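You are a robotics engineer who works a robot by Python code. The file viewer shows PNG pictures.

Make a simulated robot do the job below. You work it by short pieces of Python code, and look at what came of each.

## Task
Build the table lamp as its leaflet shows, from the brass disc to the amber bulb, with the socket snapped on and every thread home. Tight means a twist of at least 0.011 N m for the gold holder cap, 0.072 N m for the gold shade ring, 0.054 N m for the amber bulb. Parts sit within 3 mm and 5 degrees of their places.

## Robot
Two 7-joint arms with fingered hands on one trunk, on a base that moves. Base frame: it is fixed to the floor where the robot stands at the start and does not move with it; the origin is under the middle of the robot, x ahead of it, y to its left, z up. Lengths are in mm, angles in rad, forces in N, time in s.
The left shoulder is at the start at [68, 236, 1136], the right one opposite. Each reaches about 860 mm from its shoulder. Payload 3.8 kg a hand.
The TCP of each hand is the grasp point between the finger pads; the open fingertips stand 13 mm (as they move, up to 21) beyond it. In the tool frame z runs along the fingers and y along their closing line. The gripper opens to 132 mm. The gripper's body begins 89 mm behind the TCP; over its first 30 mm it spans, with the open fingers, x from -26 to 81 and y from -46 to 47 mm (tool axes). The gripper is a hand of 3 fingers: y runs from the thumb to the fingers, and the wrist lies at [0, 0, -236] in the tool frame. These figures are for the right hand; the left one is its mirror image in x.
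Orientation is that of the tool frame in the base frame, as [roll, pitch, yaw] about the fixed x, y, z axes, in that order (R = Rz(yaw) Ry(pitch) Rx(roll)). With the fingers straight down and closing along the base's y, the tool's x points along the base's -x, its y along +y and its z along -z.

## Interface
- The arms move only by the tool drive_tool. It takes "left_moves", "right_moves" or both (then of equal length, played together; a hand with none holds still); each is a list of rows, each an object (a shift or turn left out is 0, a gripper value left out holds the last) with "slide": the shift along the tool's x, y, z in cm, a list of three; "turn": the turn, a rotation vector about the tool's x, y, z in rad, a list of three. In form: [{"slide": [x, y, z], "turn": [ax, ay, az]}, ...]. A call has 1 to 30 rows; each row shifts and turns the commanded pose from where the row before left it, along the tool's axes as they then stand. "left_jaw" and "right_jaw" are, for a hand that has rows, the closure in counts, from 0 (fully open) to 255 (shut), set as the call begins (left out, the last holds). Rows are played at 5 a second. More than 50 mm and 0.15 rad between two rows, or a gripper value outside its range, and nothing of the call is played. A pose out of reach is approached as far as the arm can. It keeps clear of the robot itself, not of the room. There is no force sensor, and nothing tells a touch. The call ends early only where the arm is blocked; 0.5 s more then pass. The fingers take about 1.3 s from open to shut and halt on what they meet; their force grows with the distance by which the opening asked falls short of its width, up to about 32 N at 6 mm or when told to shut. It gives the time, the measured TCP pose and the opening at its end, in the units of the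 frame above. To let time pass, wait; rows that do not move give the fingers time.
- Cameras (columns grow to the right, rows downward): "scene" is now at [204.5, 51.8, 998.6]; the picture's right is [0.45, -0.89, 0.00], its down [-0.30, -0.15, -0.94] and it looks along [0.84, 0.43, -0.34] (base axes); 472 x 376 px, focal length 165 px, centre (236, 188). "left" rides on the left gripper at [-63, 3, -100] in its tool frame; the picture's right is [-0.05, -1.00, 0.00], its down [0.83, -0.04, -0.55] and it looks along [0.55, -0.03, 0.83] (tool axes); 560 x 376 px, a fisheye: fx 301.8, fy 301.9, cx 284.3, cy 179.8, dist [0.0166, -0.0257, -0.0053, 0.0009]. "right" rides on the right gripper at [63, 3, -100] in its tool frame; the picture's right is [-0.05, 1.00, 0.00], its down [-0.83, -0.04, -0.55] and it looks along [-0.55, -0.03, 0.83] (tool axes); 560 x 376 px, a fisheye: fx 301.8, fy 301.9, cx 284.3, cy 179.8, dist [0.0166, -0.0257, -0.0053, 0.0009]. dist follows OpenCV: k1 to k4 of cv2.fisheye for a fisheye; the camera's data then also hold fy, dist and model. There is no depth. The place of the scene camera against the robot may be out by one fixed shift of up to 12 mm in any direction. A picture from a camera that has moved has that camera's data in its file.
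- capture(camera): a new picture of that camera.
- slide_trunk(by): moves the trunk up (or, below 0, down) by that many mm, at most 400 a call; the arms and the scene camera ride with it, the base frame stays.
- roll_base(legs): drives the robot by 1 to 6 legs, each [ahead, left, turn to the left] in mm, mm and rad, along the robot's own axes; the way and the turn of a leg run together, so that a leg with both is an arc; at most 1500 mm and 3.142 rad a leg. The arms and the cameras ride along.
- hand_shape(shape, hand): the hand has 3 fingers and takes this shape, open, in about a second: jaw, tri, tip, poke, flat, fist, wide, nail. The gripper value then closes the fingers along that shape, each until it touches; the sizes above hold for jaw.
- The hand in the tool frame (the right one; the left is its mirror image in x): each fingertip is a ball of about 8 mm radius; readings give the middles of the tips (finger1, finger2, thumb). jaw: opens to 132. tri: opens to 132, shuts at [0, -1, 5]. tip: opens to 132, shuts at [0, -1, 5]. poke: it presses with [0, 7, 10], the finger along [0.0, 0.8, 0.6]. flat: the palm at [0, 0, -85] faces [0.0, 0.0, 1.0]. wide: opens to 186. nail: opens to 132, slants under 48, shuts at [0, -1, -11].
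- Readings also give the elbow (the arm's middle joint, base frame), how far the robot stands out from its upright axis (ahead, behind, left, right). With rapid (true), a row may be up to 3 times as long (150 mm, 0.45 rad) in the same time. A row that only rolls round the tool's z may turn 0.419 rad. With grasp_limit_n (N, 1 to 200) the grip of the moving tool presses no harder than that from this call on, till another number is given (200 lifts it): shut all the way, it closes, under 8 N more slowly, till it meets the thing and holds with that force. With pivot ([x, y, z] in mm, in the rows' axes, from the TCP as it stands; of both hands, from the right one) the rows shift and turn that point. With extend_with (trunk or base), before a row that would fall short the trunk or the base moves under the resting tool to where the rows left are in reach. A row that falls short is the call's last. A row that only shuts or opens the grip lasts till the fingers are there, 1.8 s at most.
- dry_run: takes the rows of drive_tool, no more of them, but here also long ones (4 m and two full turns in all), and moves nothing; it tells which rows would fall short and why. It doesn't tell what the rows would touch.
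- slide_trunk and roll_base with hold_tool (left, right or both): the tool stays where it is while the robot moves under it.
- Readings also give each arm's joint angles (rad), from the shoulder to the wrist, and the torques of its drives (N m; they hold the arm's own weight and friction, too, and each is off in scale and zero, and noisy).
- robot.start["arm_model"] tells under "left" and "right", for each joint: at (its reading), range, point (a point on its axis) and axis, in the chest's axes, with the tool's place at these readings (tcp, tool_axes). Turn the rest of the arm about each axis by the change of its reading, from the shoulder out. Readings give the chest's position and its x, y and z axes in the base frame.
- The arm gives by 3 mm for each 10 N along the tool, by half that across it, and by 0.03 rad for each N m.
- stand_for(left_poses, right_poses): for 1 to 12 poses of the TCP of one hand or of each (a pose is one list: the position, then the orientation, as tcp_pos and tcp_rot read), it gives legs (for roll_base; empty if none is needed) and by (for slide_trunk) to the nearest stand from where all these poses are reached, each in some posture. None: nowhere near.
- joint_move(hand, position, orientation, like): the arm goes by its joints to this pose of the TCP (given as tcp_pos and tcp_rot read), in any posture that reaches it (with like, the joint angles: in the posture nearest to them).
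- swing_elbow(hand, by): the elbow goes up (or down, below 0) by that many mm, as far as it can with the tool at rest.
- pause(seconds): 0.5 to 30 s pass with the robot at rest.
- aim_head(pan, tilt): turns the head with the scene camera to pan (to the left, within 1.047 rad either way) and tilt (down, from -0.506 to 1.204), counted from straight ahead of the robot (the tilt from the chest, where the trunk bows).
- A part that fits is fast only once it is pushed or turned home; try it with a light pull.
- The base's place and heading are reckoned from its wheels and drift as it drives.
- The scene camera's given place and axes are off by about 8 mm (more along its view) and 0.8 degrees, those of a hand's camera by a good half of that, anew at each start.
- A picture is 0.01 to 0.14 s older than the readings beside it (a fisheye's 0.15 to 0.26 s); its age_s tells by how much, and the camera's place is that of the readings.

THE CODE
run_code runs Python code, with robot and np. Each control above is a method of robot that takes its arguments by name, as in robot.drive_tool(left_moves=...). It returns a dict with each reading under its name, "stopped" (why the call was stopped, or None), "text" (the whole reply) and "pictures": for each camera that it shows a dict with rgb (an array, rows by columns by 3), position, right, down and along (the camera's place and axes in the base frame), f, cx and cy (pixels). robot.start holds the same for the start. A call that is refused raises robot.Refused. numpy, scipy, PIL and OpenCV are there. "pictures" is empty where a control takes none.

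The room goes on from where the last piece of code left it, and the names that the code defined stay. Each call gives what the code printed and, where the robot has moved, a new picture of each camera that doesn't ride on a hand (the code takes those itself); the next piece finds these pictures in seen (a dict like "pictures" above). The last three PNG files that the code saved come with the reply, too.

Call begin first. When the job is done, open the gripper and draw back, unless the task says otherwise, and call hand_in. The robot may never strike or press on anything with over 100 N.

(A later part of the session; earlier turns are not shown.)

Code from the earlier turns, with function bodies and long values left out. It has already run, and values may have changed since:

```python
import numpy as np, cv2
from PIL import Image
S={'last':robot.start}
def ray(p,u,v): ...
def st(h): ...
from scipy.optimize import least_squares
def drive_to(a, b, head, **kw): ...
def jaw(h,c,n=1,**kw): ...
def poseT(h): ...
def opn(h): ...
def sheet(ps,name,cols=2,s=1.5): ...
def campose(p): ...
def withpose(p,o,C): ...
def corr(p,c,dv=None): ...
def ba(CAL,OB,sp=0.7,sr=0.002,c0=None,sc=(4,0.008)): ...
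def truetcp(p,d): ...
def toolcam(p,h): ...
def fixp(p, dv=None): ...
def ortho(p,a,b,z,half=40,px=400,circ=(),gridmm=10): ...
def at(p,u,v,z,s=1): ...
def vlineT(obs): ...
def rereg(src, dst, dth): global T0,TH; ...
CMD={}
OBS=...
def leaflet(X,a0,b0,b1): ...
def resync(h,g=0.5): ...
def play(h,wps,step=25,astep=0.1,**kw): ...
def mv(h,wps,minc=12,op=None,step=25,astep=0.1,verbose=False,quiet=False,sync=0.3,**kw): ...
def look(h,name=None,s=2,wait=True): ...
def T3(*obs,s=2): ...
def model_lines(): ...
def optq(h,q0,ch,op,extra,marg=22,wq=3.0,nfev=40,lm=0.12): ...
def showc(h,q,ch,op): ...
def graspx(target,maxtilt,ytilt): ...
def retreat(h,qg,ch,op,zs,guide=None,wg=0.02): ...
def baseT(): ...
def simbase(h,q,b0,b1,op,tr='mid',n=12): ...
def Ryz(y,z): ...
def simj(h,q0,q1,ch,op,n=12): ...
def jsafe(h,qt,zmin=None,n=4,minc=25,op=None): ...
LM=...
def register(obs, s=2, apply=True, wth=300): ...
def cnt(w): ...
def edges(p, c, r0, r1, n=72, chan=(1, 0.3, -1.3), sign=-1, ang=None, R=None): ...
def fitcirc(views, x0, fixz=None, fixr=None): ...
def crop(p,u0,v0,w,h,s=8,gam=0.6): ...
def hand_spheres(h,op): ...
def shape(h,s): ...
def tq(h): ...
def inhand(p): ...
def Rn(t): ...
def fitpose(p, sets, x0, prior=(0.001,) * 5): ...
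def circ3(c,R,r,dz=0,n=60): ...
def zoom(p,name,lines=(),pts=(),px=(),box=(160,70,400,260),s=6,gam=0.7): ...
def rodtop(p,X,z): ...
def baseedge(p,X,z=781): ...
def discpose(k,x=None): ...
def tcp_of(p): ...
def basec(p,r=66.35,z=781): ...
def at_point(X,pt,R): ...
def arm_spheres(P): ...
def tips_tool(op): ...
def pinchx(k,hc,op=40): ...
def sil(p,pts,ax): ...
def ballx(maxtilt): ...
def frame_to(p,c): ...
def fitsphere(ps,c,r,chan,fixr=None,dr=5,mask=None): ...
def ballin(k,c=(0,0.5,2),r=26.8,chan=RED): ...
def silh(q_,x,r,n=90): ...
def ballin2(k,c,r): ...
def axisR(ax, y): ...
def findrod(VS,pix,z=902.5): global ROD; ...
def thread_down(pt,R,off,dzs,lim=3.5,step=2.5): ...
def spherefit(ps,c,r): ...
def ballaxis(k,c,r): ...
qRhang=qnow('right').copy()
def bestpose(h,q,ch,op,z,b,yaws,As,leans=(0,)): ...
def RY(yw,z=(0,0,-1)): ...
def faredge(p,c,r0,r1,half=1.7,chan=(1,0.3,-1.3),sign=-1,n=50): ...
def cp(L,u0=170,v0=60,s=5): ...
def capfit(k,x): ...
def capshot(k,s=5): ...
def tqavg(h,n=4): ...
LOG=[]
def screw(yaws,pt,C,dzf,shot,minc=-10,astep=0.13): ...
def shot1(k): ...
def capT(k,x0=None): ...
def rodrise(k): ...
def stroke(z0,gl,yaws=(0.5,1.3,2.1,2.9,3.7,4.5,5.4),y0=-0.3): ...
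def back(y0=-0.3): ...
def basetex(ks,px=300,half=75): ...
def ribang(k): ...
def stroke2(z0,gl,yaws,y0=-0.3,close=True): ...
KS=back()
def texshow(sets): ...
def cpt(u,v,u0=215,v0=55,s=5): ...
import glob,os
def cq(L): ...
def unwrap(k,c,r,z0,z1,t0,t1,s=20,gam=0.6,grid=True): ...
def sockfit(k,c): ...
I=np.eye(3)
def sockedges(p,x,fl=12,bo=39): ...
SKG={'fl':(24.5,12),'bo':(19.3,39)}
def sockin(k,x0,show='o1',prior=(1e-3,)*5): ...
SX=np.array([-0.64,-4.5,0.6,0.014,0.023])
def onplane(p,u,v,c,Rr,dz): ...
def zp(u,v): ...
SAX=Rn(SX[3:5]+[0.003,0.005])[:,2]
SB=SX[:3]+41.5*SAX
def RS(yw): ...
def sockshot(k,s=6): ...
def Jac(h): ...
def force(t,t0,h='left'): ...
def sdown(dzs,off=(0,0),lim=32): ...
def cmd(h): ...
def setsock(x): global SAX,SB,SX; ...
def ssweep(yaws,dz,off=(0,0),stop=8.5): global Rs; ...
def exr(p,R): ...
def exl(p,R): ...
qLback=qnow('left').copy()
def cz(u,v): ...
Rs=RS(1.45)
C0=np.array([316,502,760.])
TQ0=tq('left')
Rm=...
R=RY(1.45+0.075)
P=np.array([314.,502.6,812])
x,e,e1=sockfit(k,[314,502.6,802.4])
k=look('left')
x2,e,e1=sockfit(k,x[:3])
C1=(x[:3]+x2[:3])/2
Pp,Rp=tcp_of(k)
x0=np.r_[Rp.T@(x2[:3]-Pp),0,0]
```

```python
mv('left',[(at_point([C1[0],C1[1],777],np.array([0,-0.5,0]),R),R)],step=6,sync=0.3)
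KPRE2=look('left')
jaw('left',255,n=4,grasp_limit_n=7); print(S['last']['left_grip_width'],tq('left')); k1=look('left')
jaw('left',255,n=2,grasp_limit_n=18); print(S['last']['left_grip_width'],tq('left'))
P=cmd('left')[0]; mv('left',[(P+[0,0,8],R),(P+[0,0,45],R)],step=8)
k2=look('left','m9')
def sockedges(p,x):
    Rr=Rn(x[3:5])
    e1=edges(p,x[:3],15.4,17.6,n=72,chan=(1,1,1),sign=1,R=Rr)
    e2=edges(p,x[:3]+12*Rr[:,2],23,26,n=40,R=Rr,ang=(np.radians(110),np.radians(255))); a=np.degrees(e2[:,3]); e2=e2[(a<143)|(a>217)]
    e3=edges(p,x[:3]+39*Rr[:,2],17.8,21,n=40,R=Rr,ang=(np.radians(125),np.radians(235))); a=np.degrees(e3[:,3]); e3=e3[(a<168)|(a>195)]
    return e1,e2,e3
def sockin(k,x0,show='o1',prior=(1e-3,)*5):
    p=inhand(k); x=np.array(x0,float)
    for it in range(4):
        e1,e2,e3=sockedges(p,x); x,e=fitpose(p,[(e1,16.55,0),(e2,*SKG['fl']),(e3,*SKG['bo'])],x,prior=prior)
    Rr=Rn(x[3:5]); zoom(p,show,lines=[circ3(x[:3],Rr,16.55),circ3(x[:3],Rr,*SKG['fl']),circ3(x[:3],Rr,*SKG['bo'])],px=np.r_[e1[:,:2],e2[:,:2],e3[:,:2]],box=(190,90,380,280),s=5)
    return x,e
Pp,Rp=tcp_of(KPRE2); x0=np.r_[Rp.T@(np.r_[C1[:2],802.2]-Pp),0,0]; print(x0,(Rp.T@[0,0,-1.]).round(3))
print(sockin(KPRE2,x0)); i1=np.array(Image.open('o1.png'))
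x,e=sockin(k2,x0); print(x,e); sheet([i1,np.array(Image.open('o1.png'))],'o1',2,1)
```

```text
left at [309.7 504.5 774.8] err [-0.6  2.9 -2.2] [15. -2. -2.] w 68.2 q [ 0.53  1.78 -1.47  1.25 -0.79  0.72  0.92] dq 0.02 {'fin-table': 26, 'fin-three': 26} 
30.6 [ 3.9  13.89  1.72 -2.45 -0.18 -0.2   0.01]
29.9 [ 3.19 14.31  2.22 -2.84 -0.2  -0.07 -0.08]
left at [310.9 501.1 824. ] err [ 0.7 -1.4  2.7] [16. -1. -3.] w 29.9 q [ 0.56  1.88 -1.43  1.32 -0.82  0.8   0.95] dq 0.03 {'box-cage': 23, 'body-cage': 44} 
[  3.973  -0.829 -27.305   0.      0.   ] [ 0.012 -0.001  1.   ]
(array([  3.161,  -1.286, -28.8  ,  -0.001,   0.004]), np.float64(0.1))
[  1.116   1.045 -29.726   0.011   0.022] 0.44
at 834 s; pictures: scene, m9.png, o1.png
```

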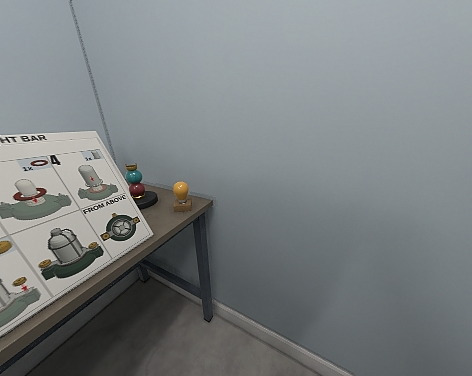

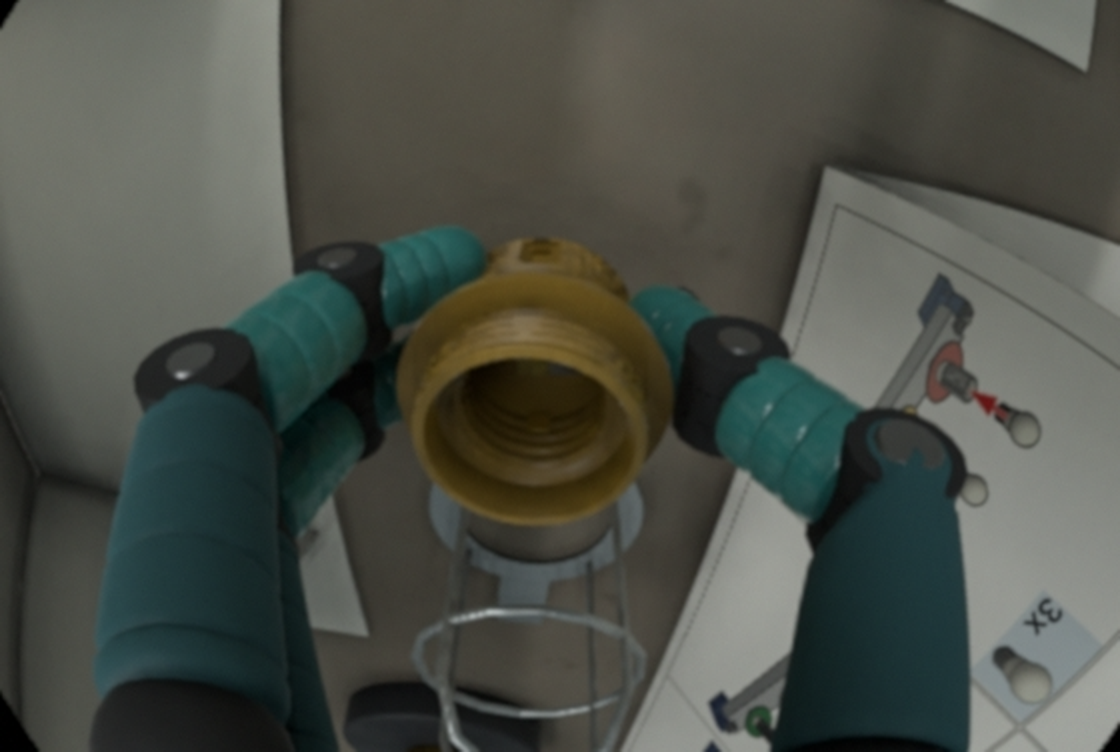

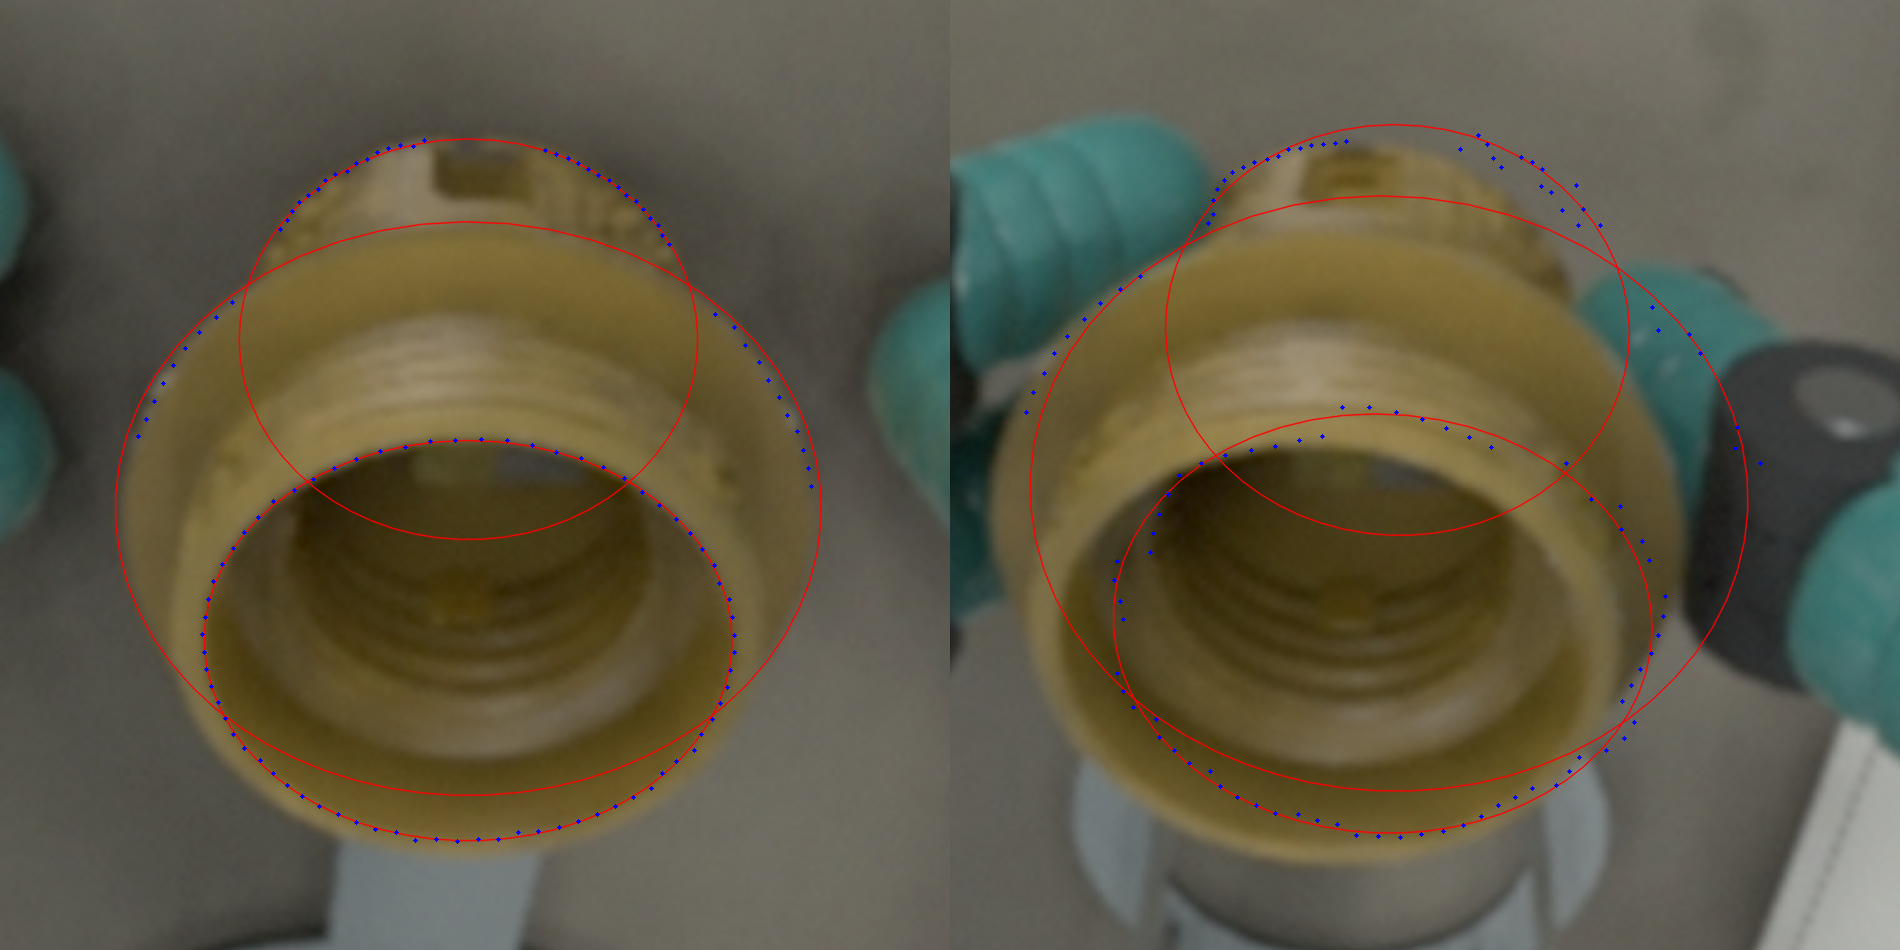

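```python
x,e=sockin(k2,[3.5,4.3,-28.8,0,0]); print(x,e); i1=np.array(Image.open('o1.png'))
mv('left',[(np.array([314,502,960.]),R),(np.array([316,502,1100.]),R)],verbose=False)
drive_to(-450,385,-1.6); CMD.clear(); st('left')
mv('left',[(np.array([275,170,1060.]),R)],sync=0.6)
mv('left',[(np.array([275,150,1020.]),R)],sync=0.6)
k=look('left','m10'); x,e=sockin(k,x); print(x,e); sheet([i1,np.array(Image.open('o1.png'))],'o1',2,1)
```

```text
[  3.719   4.869 -29.078   0.022   0.007] 0.1
left at [ 315.   500.9 1100.4] err [-1.  -1.1  0.4] [11.  3. -4.] w 27.9 q [ 0.66  2.26 -1.08  1.24 -0.84  1.44  0.92] dq 0.02 {'tip-yard': 118, 'fin-yard': 119} 
base tab [-449.356  382.817] head -1.589 chest [-449.457  397.06  1183.   ] bow 0.127 out [280.0, 280.0, 789.0, 662.0] trunk [-481.0, 1.0] stop None
left tcp [ 721.9   54.7 1100.4] tab [ 271.408  171.648 1100.4  ] rpy [-3.142  0.008 -1.149] w 27.9 q [ 0.66   2.26  -1.087  1.244 -0.834  1.428  0.925] elb [  58.  380. 1362.] stop None t 839.2
left at [ 275.   169.2 1059.6] err [-0.  -0.8 -0.4] [-2. -4.  4.] w 27.9 q [ 0.65  2.23 -1.17  1.29 -0.82  1.31  0.91] dq 0.01 {'fin-yard': 110, 'tip-yard': 111} 
left at [ 274.7  149.2 1019. ] err [-0.3 -0.8 -1. ] [-2. -4.  4.] w 27.9 q [ 0.63  2.15 -1.15  1.29 -0.85  1.24  0.95] dq 0.01 {'tip-capl': 83, 'fin-capl': 93} 
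[  2.747   3.693 -31.057   0.004   0.015] 0.2
at 841 s; pictures: scene, m10.png, o1.png
```

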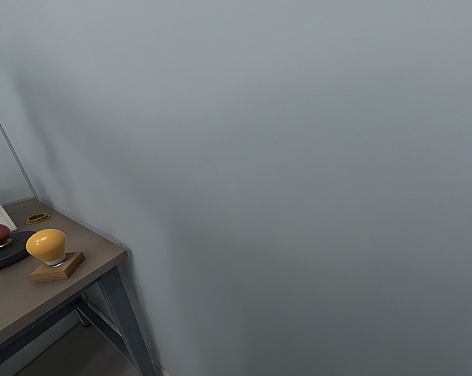

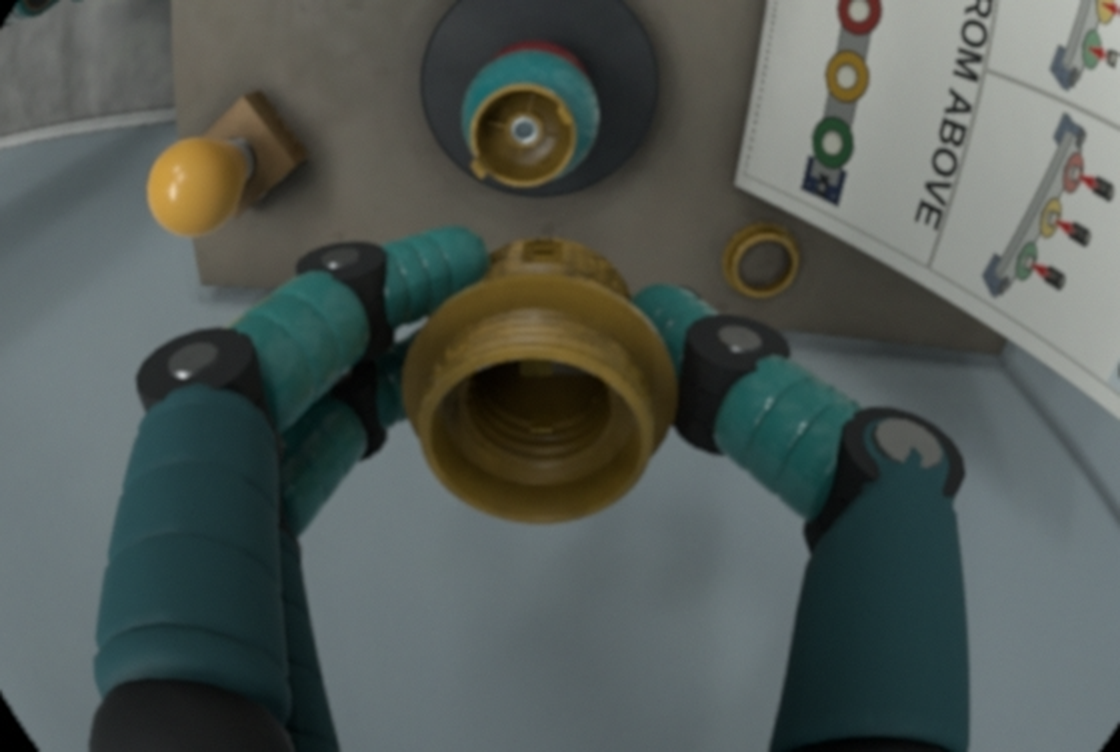

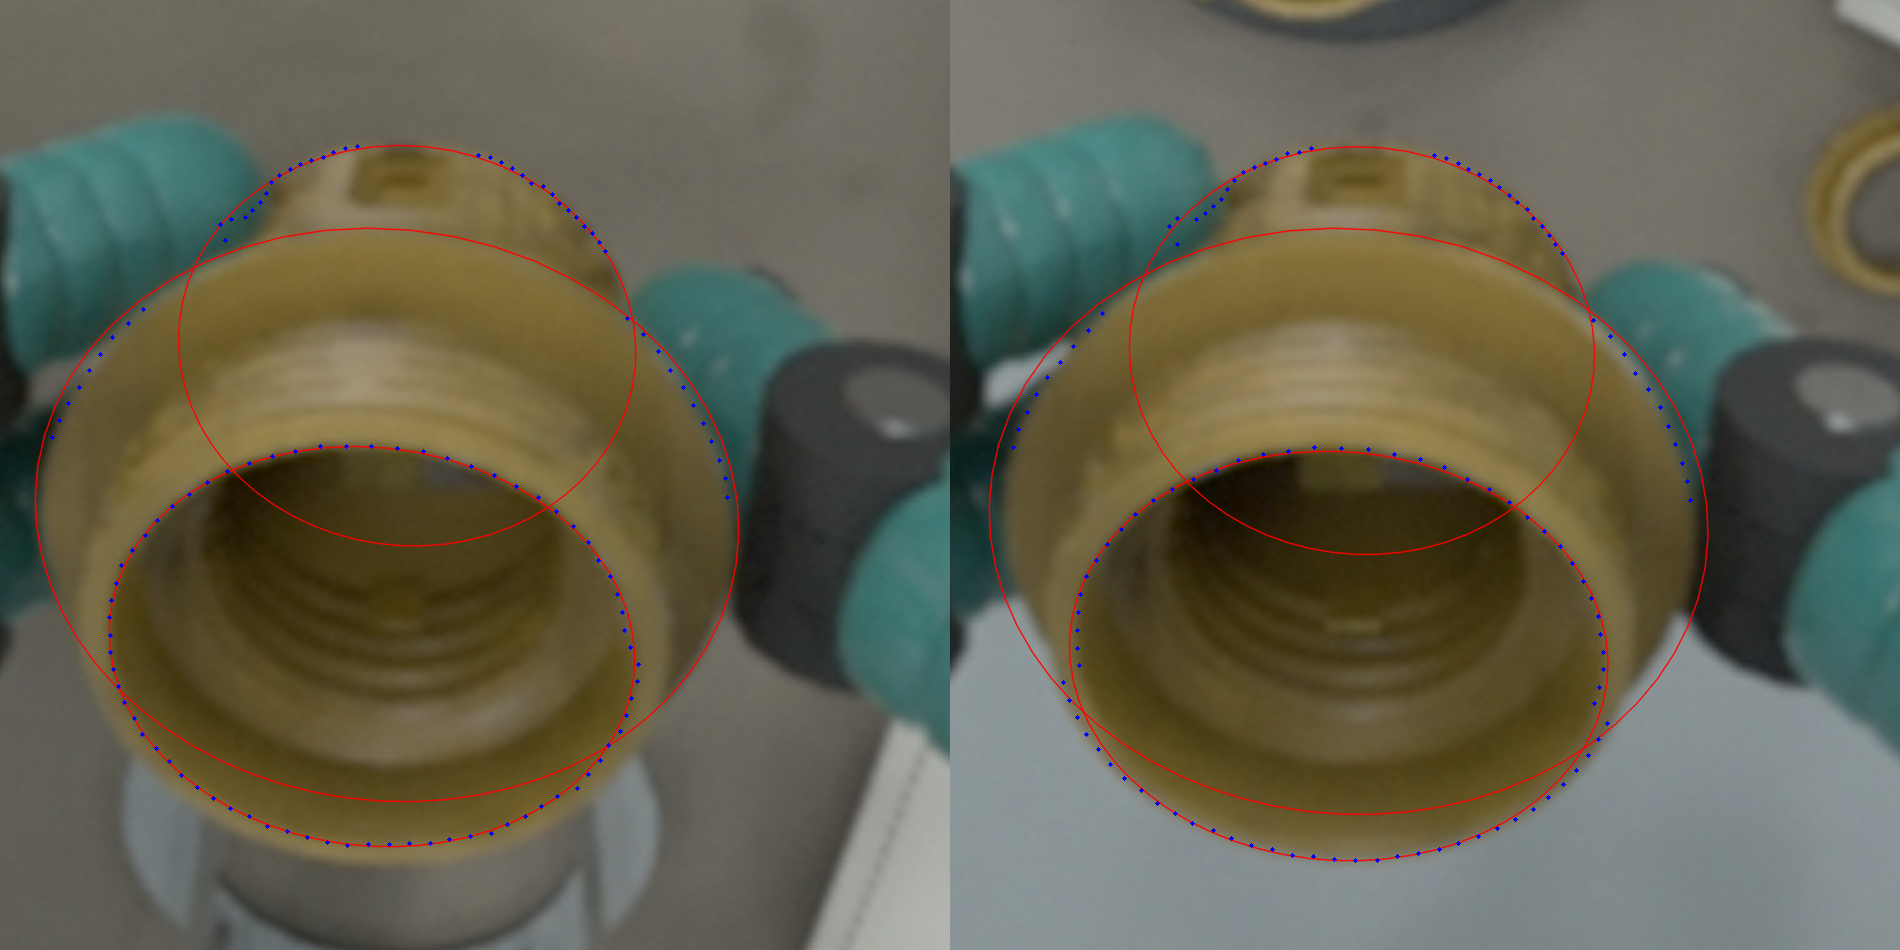

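```python
def sockedges(p,x):
    Rr=Rn(x[3:5])
    e1=edges(p,x[:3],15.4,17.5,n=72,chan=(1,1,-1.4),sign=1,R=Rr)
    e2=edges(p,x[:3]+SKG['fl'][1]*Rr[:,2],22.5,25.5,n=40,R=Rr,ang=(np.radians(110),np.radians(255))); a=np.degrees(e2[:,3]); e2=e2[(a<143)|(a>217)]
    e3=edges(p,x[:3]+SKG['bo'][1]*Rr[:,2],17.6,21,n=40,R=Rr,ang=(np.radians(142),np.radians(225))); a=np.degrees(e3[:,3]); e3=e3[(a<168)|(a>195)]
    return e1,e2,e3
p=inhand(KPRE2); x=np.array([3.2,-1.3,-28.8,0.001,0.012])
for it in range(3):
    e1,e2,e3=sockedges(p,x); x,e=fitpose(p,[(e1,16.55,0)],x,prior=(1e-3,1e-3,1e-3,1e3,1e3))
print(x,e)
for nm,ee in [('fl',e2),('bo',e3)]:
    Rr=Rn(x[3:5])
    f=lambda g: np.r_[[np.hypot(*onplane(p,u,v,x[:3],Rr,g[1])[:2])-g[0] for u,v in ee[:,:2]],0.05*(g[1]-SKG[nm][1])]
    s_=least_squares(f,SKG[nm],loss='cauchy',f_scale=0.2); print(nm,s_.x,np.abs(s_.fun).mean()); SKG[nm]=tuple(s_.x)
print(sockin(KPRE2,x)); print(sockin(k2,[3.5,4.3,-28.8,0,0])); print(sockin(k,[3.5,3.8,-28.8,0,0]))
X=at(k,524,129,903.5,2); print(X)
CV=[]
for yw in [4.0,2.4,0.85]:
    Rv=RY(yw); P=np.array([X[0],X[1],975.])+Rv@[20,0,0]
    mv('left',[(P,Rv)],astep=0.14,sync=0.5); CV.append(look('left'))
res=[]
for k in CV:
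    x,e=capT(k,np.array([X[0],X[1],913,0,0.])); res.append(x); print(x,e,basec(k),sockin(k,[3.5,3.8,-28.8,0,0]))
sheet(CV,'o2',2,1.5)
```

```text
[  3.528  -1.263 -28.063   0.001   0.012] 0.1
fl [23.926 12.591] 0.11091724838835118
bo [19.404 39.806] 0.07520031206484419
(array([  3.534,  -1.257, -28.071,  -0.002,   0.011]), np.float64(0.08))
(array([  4.037,   4.846, -28.445,   0.02 ,   0.014]), np.float64(0.1))
(array([  4.531,   3.732, -27.693,   0.007,   0.008]), np.float64(0.12))
[259.79  163.168 903.5  ]
left at [247.  177.  974.5] err [ 0.3 -1.3 -0.5] [ 0.  3. -3.] w 27.9 q [ 0.88  2.21 -1.46  1.52 -0.92  1.09 -1.46] dq 0.01 {'tip-capl': 40, 'fin-capl': 50} 
left at [244.2 151.1 974.5] err [-0.8  1.4 -0.5] [-5.  3. -2.] w 27.9 q [ 0.7   2.16 -1.29  1.47 -0.89  1.09  0.17] dq 0.01 {'tip-capl': 38, 'fin-capl': 47} 
left at [271.4 149.1 975.2] err [-1.6  1.   0.2] [-3. -1. -2.] w 27.9 q [ 0.5   2.11 -1.14  1.32 -0.8   1.12  1.61] dq 0.06 {'tip-capl': 39, 'fin-capl': 49} 
[259.943 160.737 914.601  -0.046   0.002] 0.07 (array([259.936, 160.754, 781.   ,  66.35 ]), np.float64(0.21)) (array([  4.088,   3.723, -28.485,   0.005,   0.018]), np.float64(0.12))
[260.161 161.738 912.68    0.017   0.018] 0.06 (array([260.228, 162.053, 781.   ,  66.35 ]), np.float64(0.25)) (array([  4.206,   3.769, -28.301,   0.004,   0.015]), np.float64(0.14))
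[259.261 161.689 913.604   0.035   0.02 ] 0.05 (array([258.784, 161.92 , 781.   ,  66.35 ]), np.float64(0.39)) (array([  4.543,   3.586, -27.715,   0.012,   0.008]), np.float64(0.1))
at 852 s; pictures: scene, o1.png, o2.png
```

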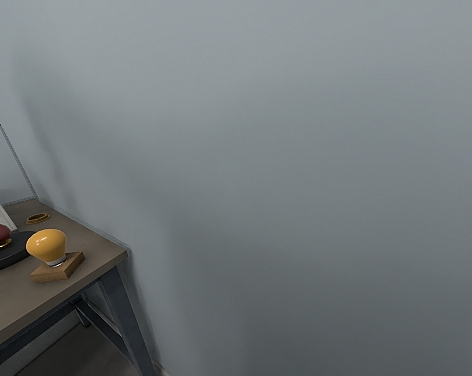

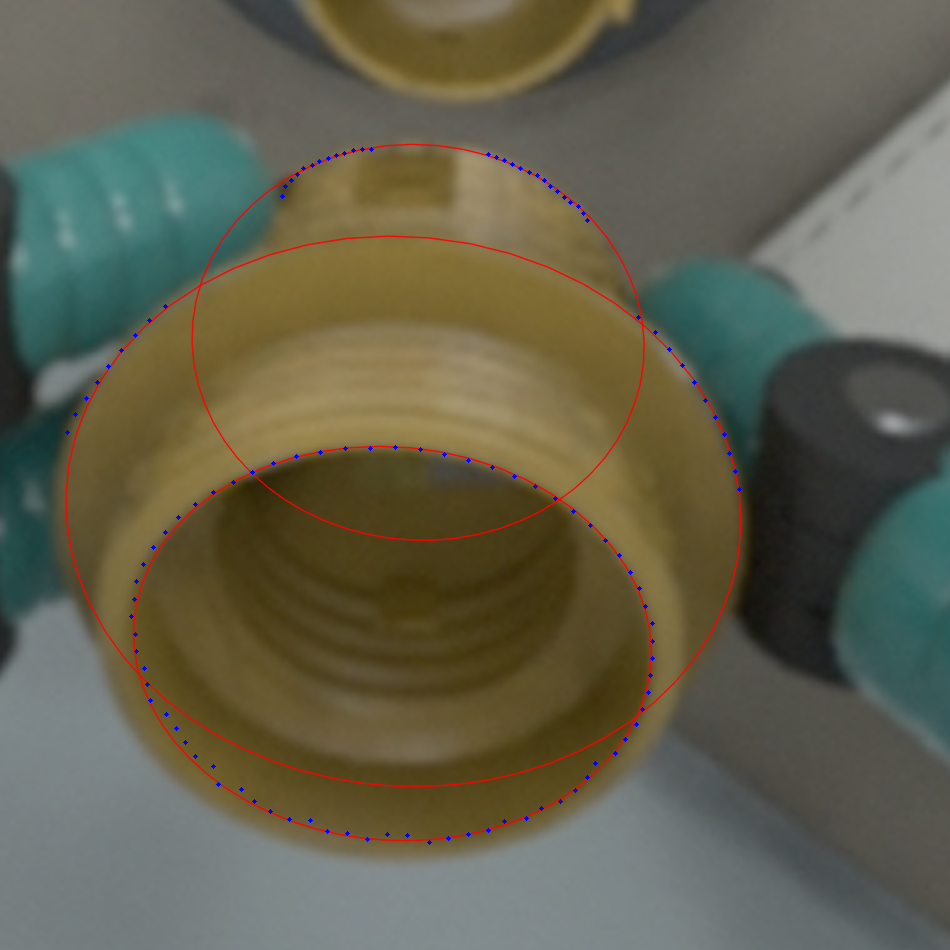

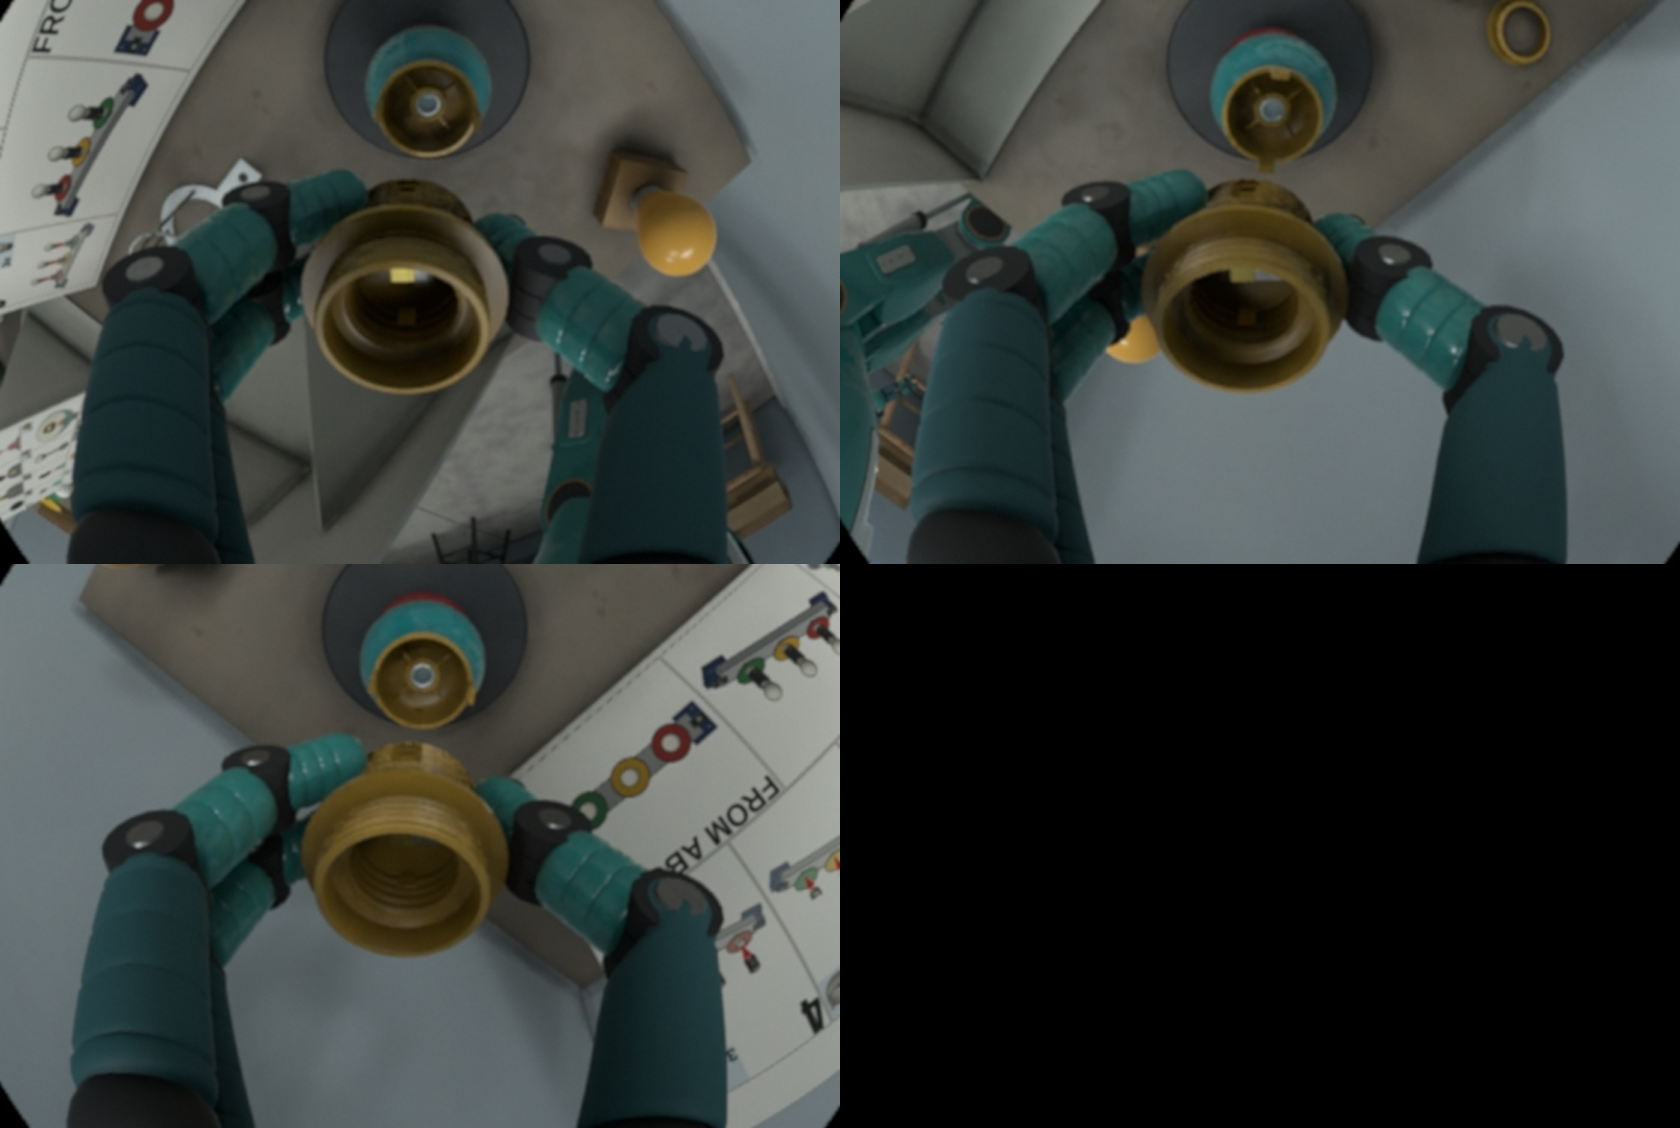

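```python
k=CV[-1]; p=inhand(k); SXn=np.array([4.25,3.7,-28.2,0.007,0.013]); Rr=Rn(SXn[3:5])
def zp(u,v): return 190+(u+.5)/5-.5,90+(v+.5)/5-.5
def oncyl(p,u,v,c,Rr,r):
    o=Rr.T@(np.array(p['position'])-c); d=Rr.T@ray(p,u,v); a=d[:2]@d[:2]; b=o[:2]@d[:2]; cc=o[:2]@o[:2]-r*r; t=(-b-np.sqrt(b*b-a*cc))/a; return o+t*d
xk=sockin(k,SXn)[0]
an=[np.degrees(np.arctan2(*oncyl(p,*zp(u,v),xk[:3],Rn(xk[3:5]),19.4)[1::-1]))%360 for u,v in [(355,180),(456,184)]]; print(an,np.mean(an))
PHI=np.mean(an)-89.3
CAPC=np.array([259.8,161.4,913.2]); OBS['cyl']['capl']=(259.8,161.4,19,890,925)
def setsock(x):
    global SX,SAX,SB
    SX=np.array(x,float); SAX=Rn(SX[3:5])[:,2]; SB=SX[:3]+42*SAX
setsock(SXn); YW=np.radians(-37-PHI+180); print(YW,SB)
sheet([ortho(k,CAPC[0],CAPC[1],923.8,half=26,px=650,gridmm=5) for k in CV],'o1',3,1)
def relpose(k,show=None):
    x,e=sockin(k,SX,'o0'); P,Rm=tcp_of(k); ax=Rm@Rn(x[3:5])[:,2]; sb=P+Rm@x[:3]+42*ax
    c=CAPC.copy(); t0=np.arctan2(*(k['position'][:2]-c[:2])[::-1])
    for it in range(3):
        e2=edges(k,c,15,17.6,n=30,chan=(1,1,-1),sign=1,ang=(t0-0.75,t0+0.75)); e1=edges(k,c+[0,0,-4],17,20.5,n=30,chan=(1,-0.3,-0.7),sign=-1,ang=(t0-0.8,t0+0.8))
        xx,e=fitpose(k,[(e2,16.3,0),(e1,*CSIL)],np.r_[c,0,0],prior=(1e-3,1e-3,1e3,1e3,1e3)); c=xx[:3]
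    if show:
        zoom(k,show,lines=[circ3(c,I,16.3),circ3(c,I,*CSIL),circ3(sb,I,19.4,2.2)],px=np.r_[e1[:,:2],e2[:,:2]],box=(210,70,340,160),s=5)
    return sb-c,-ax[:2],c,x
CSIL=(18.3,-4.)
Rs=RS(YW)
mv('left',[(at_point(CAPC+[0,0,35],SB,Rs),Rs)],sync=0.4,minc=0)
ks=[]
for dz in [26,19,15]:
    mv('left',[(at_point(CAPC+[0,0,dz],SB,Rs),Rs)],step=6,sync=0.3,minc=-10)
    k=look('left'); LOG.append((dz,k)); print(relpose(k,'o2')); ks.append(np.array(Image.open('o2.png')))
sheet(ks,'o2',3,1)
```

```text
[np.float64(165.26986909588405), np.float64(188.0900162353497)] 176.67994266561686
0.9707531306330064 [ 4.796  3.406 13.795]
left at [261.7 165.8 962.1] err [ 1.6 -1.4  0.1] [7. 1. 2.] w 27.9 q [ 0.57  2.14 -1.26  1.4  -0.8   1.07  1.5 ] dq 0.07 {'tip-capl': 25, 'fin-capl': 34} 
left at [261.  169.2 952.4] err [ 0.9  2.  -0.6] [ 0. -4.  4.] w 27.8 q [ 0.56  2.14 -1.27  1.42 -0.79  1.03  1.5 ] dq 0.01 {'tip-capl': 16, 'fin-capl': 25} 
(array([ 1.172,  1.105, 25.019]), array([-0.023,  0.002]), array([260.017, 161.539, 913.2  ]), array([  4.048,   3.611, -27.467,   0.023,   0.026]))
left at [260.4 168.4 946.4] err [0.3 1.2 0.4] [-1. -2.  4.] w 27.8 q [ 0.56  2.13 -1.28  1.42 -0.79  1.02  1.5 ] dq 0.01 {'tip-capl': 10, 'fin-capl': 19} 
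(array([ 0.193,  0.776, 19.07 ]), array([-0.012,  0.011]), array([260.407, 161.448, 913.2  ]), array([  3.87 ,   3.627, -27.772,   0.008,   0.025]))
left at [260.6 166.8 943. ] err [ 0.5 -0.4  1. ] [-0. -2. -4.] w 27.8 q [ 0.56  2.12 -1.28  1.42 -0.79  1.01  1.49] dq 0.01 {'tip-capl': 5, 'fin-capl': 15} 
(array([ 1.103, -0.067, 14.941]), array([-0.019,  0.006]), array([259.761, 161.149, 913.2  ]), array([  4.043,   3.595, -27.485,   0.016,   0.027]))
at 857 s; pictures: scene, o1.png, o0.png, o2.png
```

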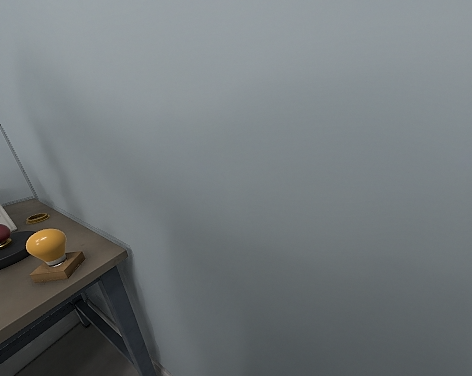

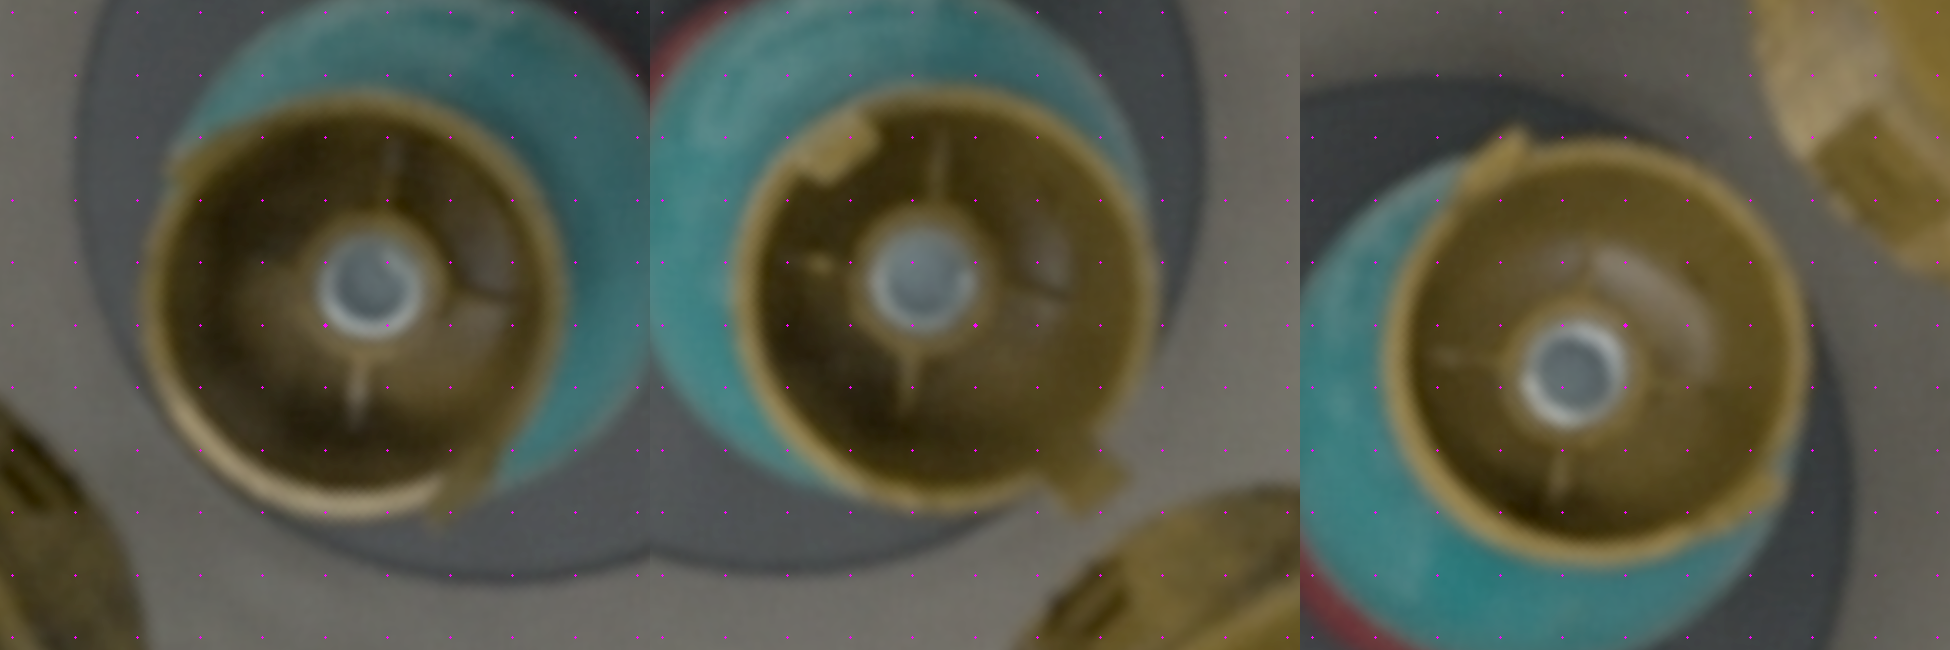

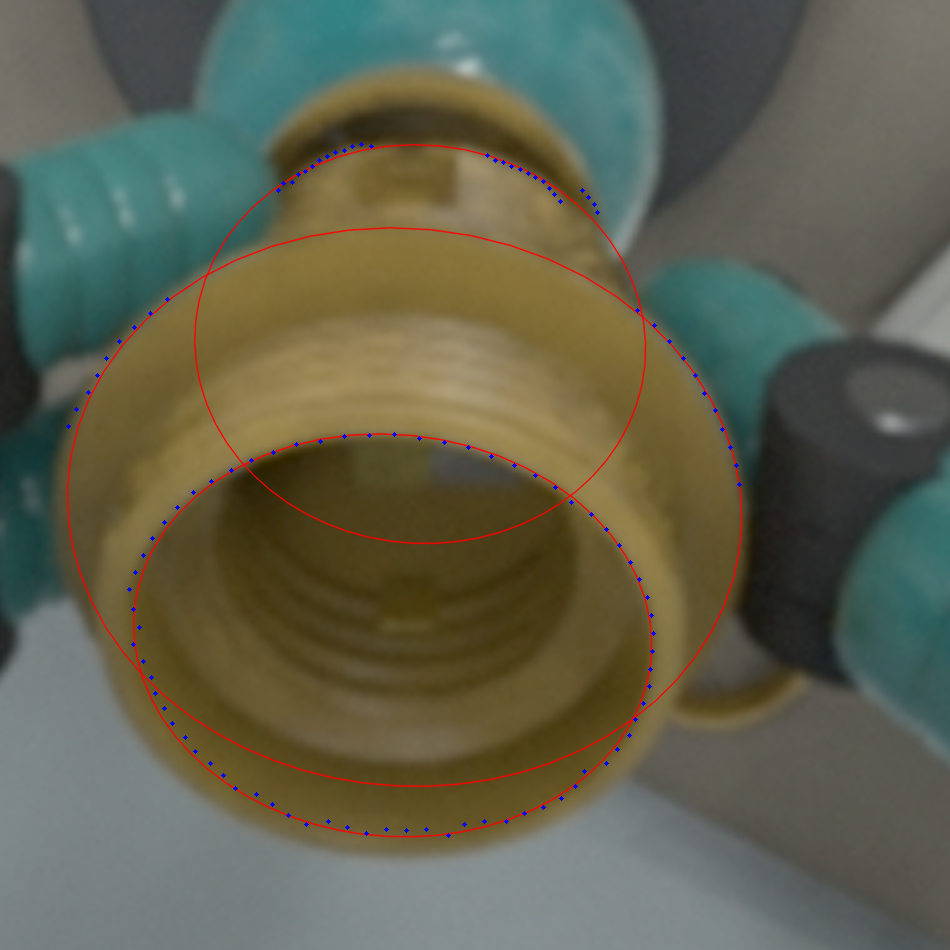

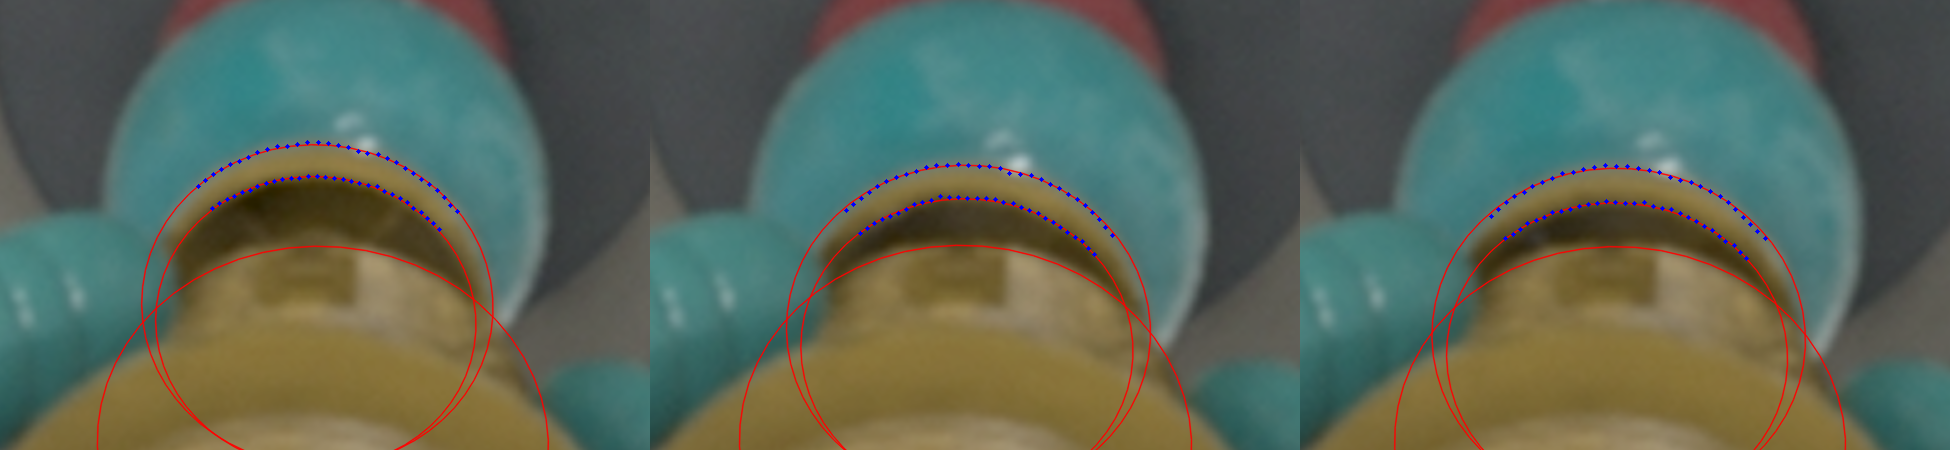

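```python
setsock([4.0,3.6,-27.7,0.013,0.026]); Rs=RS(YW); OFF=np.zeros(2)
def sgo(dz,show=True):
    mv('left',[(at_point(CAPC+[OFF[0],OFF[1],dz],SB,Rs),Rs)],step=3,astep=0.05,sync=0,minc=-25,quiet=True)
    k=look('left'); LOG.append((dz,k)); d,tl,c,x=relpose(k,'o2'); F=force(tq('left'),TQ0); KS.append(np.array(Image.open('o2.png')))
    print('cmd',OFF.round(1),dz,'rel',d.round(2),'tilt',tl.round(3),'F',F[:3].round(1),F[5].round(2),'in hand',x.round(3),S['last']['left_grip_width']); return d,F
TQ0=tqavg('left',3)[0]; KS=[]
for i in range(4):
    d,F=sgo(14.)
    if np.hypot(*d[:2])<0.35: break
    OFF-=0.8*d[:2]
for dz in [12,10,8]:
    d,F=sgo(dz)
    if F[2]<-6: break
sheet(KS[-6:],'o2',3,1); os.remove('o0.png')
```

```text
cmd [0. 0.] 14.0 rel [ 0.44 -0.43 14.06] tilt [0.001 0.002] F [-0.4  0.3  0.4] 0.0 in hand [  3.906   3.631 -27.719   0.014   0.027] 27.8
cmd [-0.4  0.3] 14.0 rel [-0.8  -0.2  13.51] tilt [0.006 0.007] F [-0.  -0.1  0.1] 0.03 in hand [  3.969   3.614 -27.641   0.007   0.029] 27.8
cmd [0.3 0.5] 14.0 rel [ 0.16  0.74 14.54] tilt [ 0.019 -0.011] F [-0.   0.4  0.3] 0.0 in hand [  4.469   3.265 -27.906   0.008   0.007] 28.1
cmd [ 0.2 -0.1] 14.0 rel [-0.54 -0.87 14.29] tilt [ 0.025 -0.006] F [-0.1  0.   0.2] -0.06 in hand [  4.503   3.251 -27.838  -0.002   0.007] 28.1
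cmd [0.6 0.6] 12 rel [-0.27 -0.77 12.17] tilt [ 0.023 -0.008] F [-0.2 -0.1 -1.1] -0.08 in hand [  4.555   3.242 -27.77    0.      0.007] 28.1
cmd [0.6 0.6] 10 rel [-0.06 -0.89  9.68] tilt [ 0.023 -0.004] F [-0.1  0.1  0.4] -0.04 in hand [  4.588   3.188 -27.705  -0.001   0.011] 28.1
cmd [0.6 0.6] 8 rel [ 0.2  -1.03  7.16] tilt [ 0.019 -0.003] F [-0.4 -0.1 -0.1] -0.01 in hand [  4.581   3.194 -27.786   0.002   0.014] 28.1
at 866 s; pictures: scene, o2.png
```

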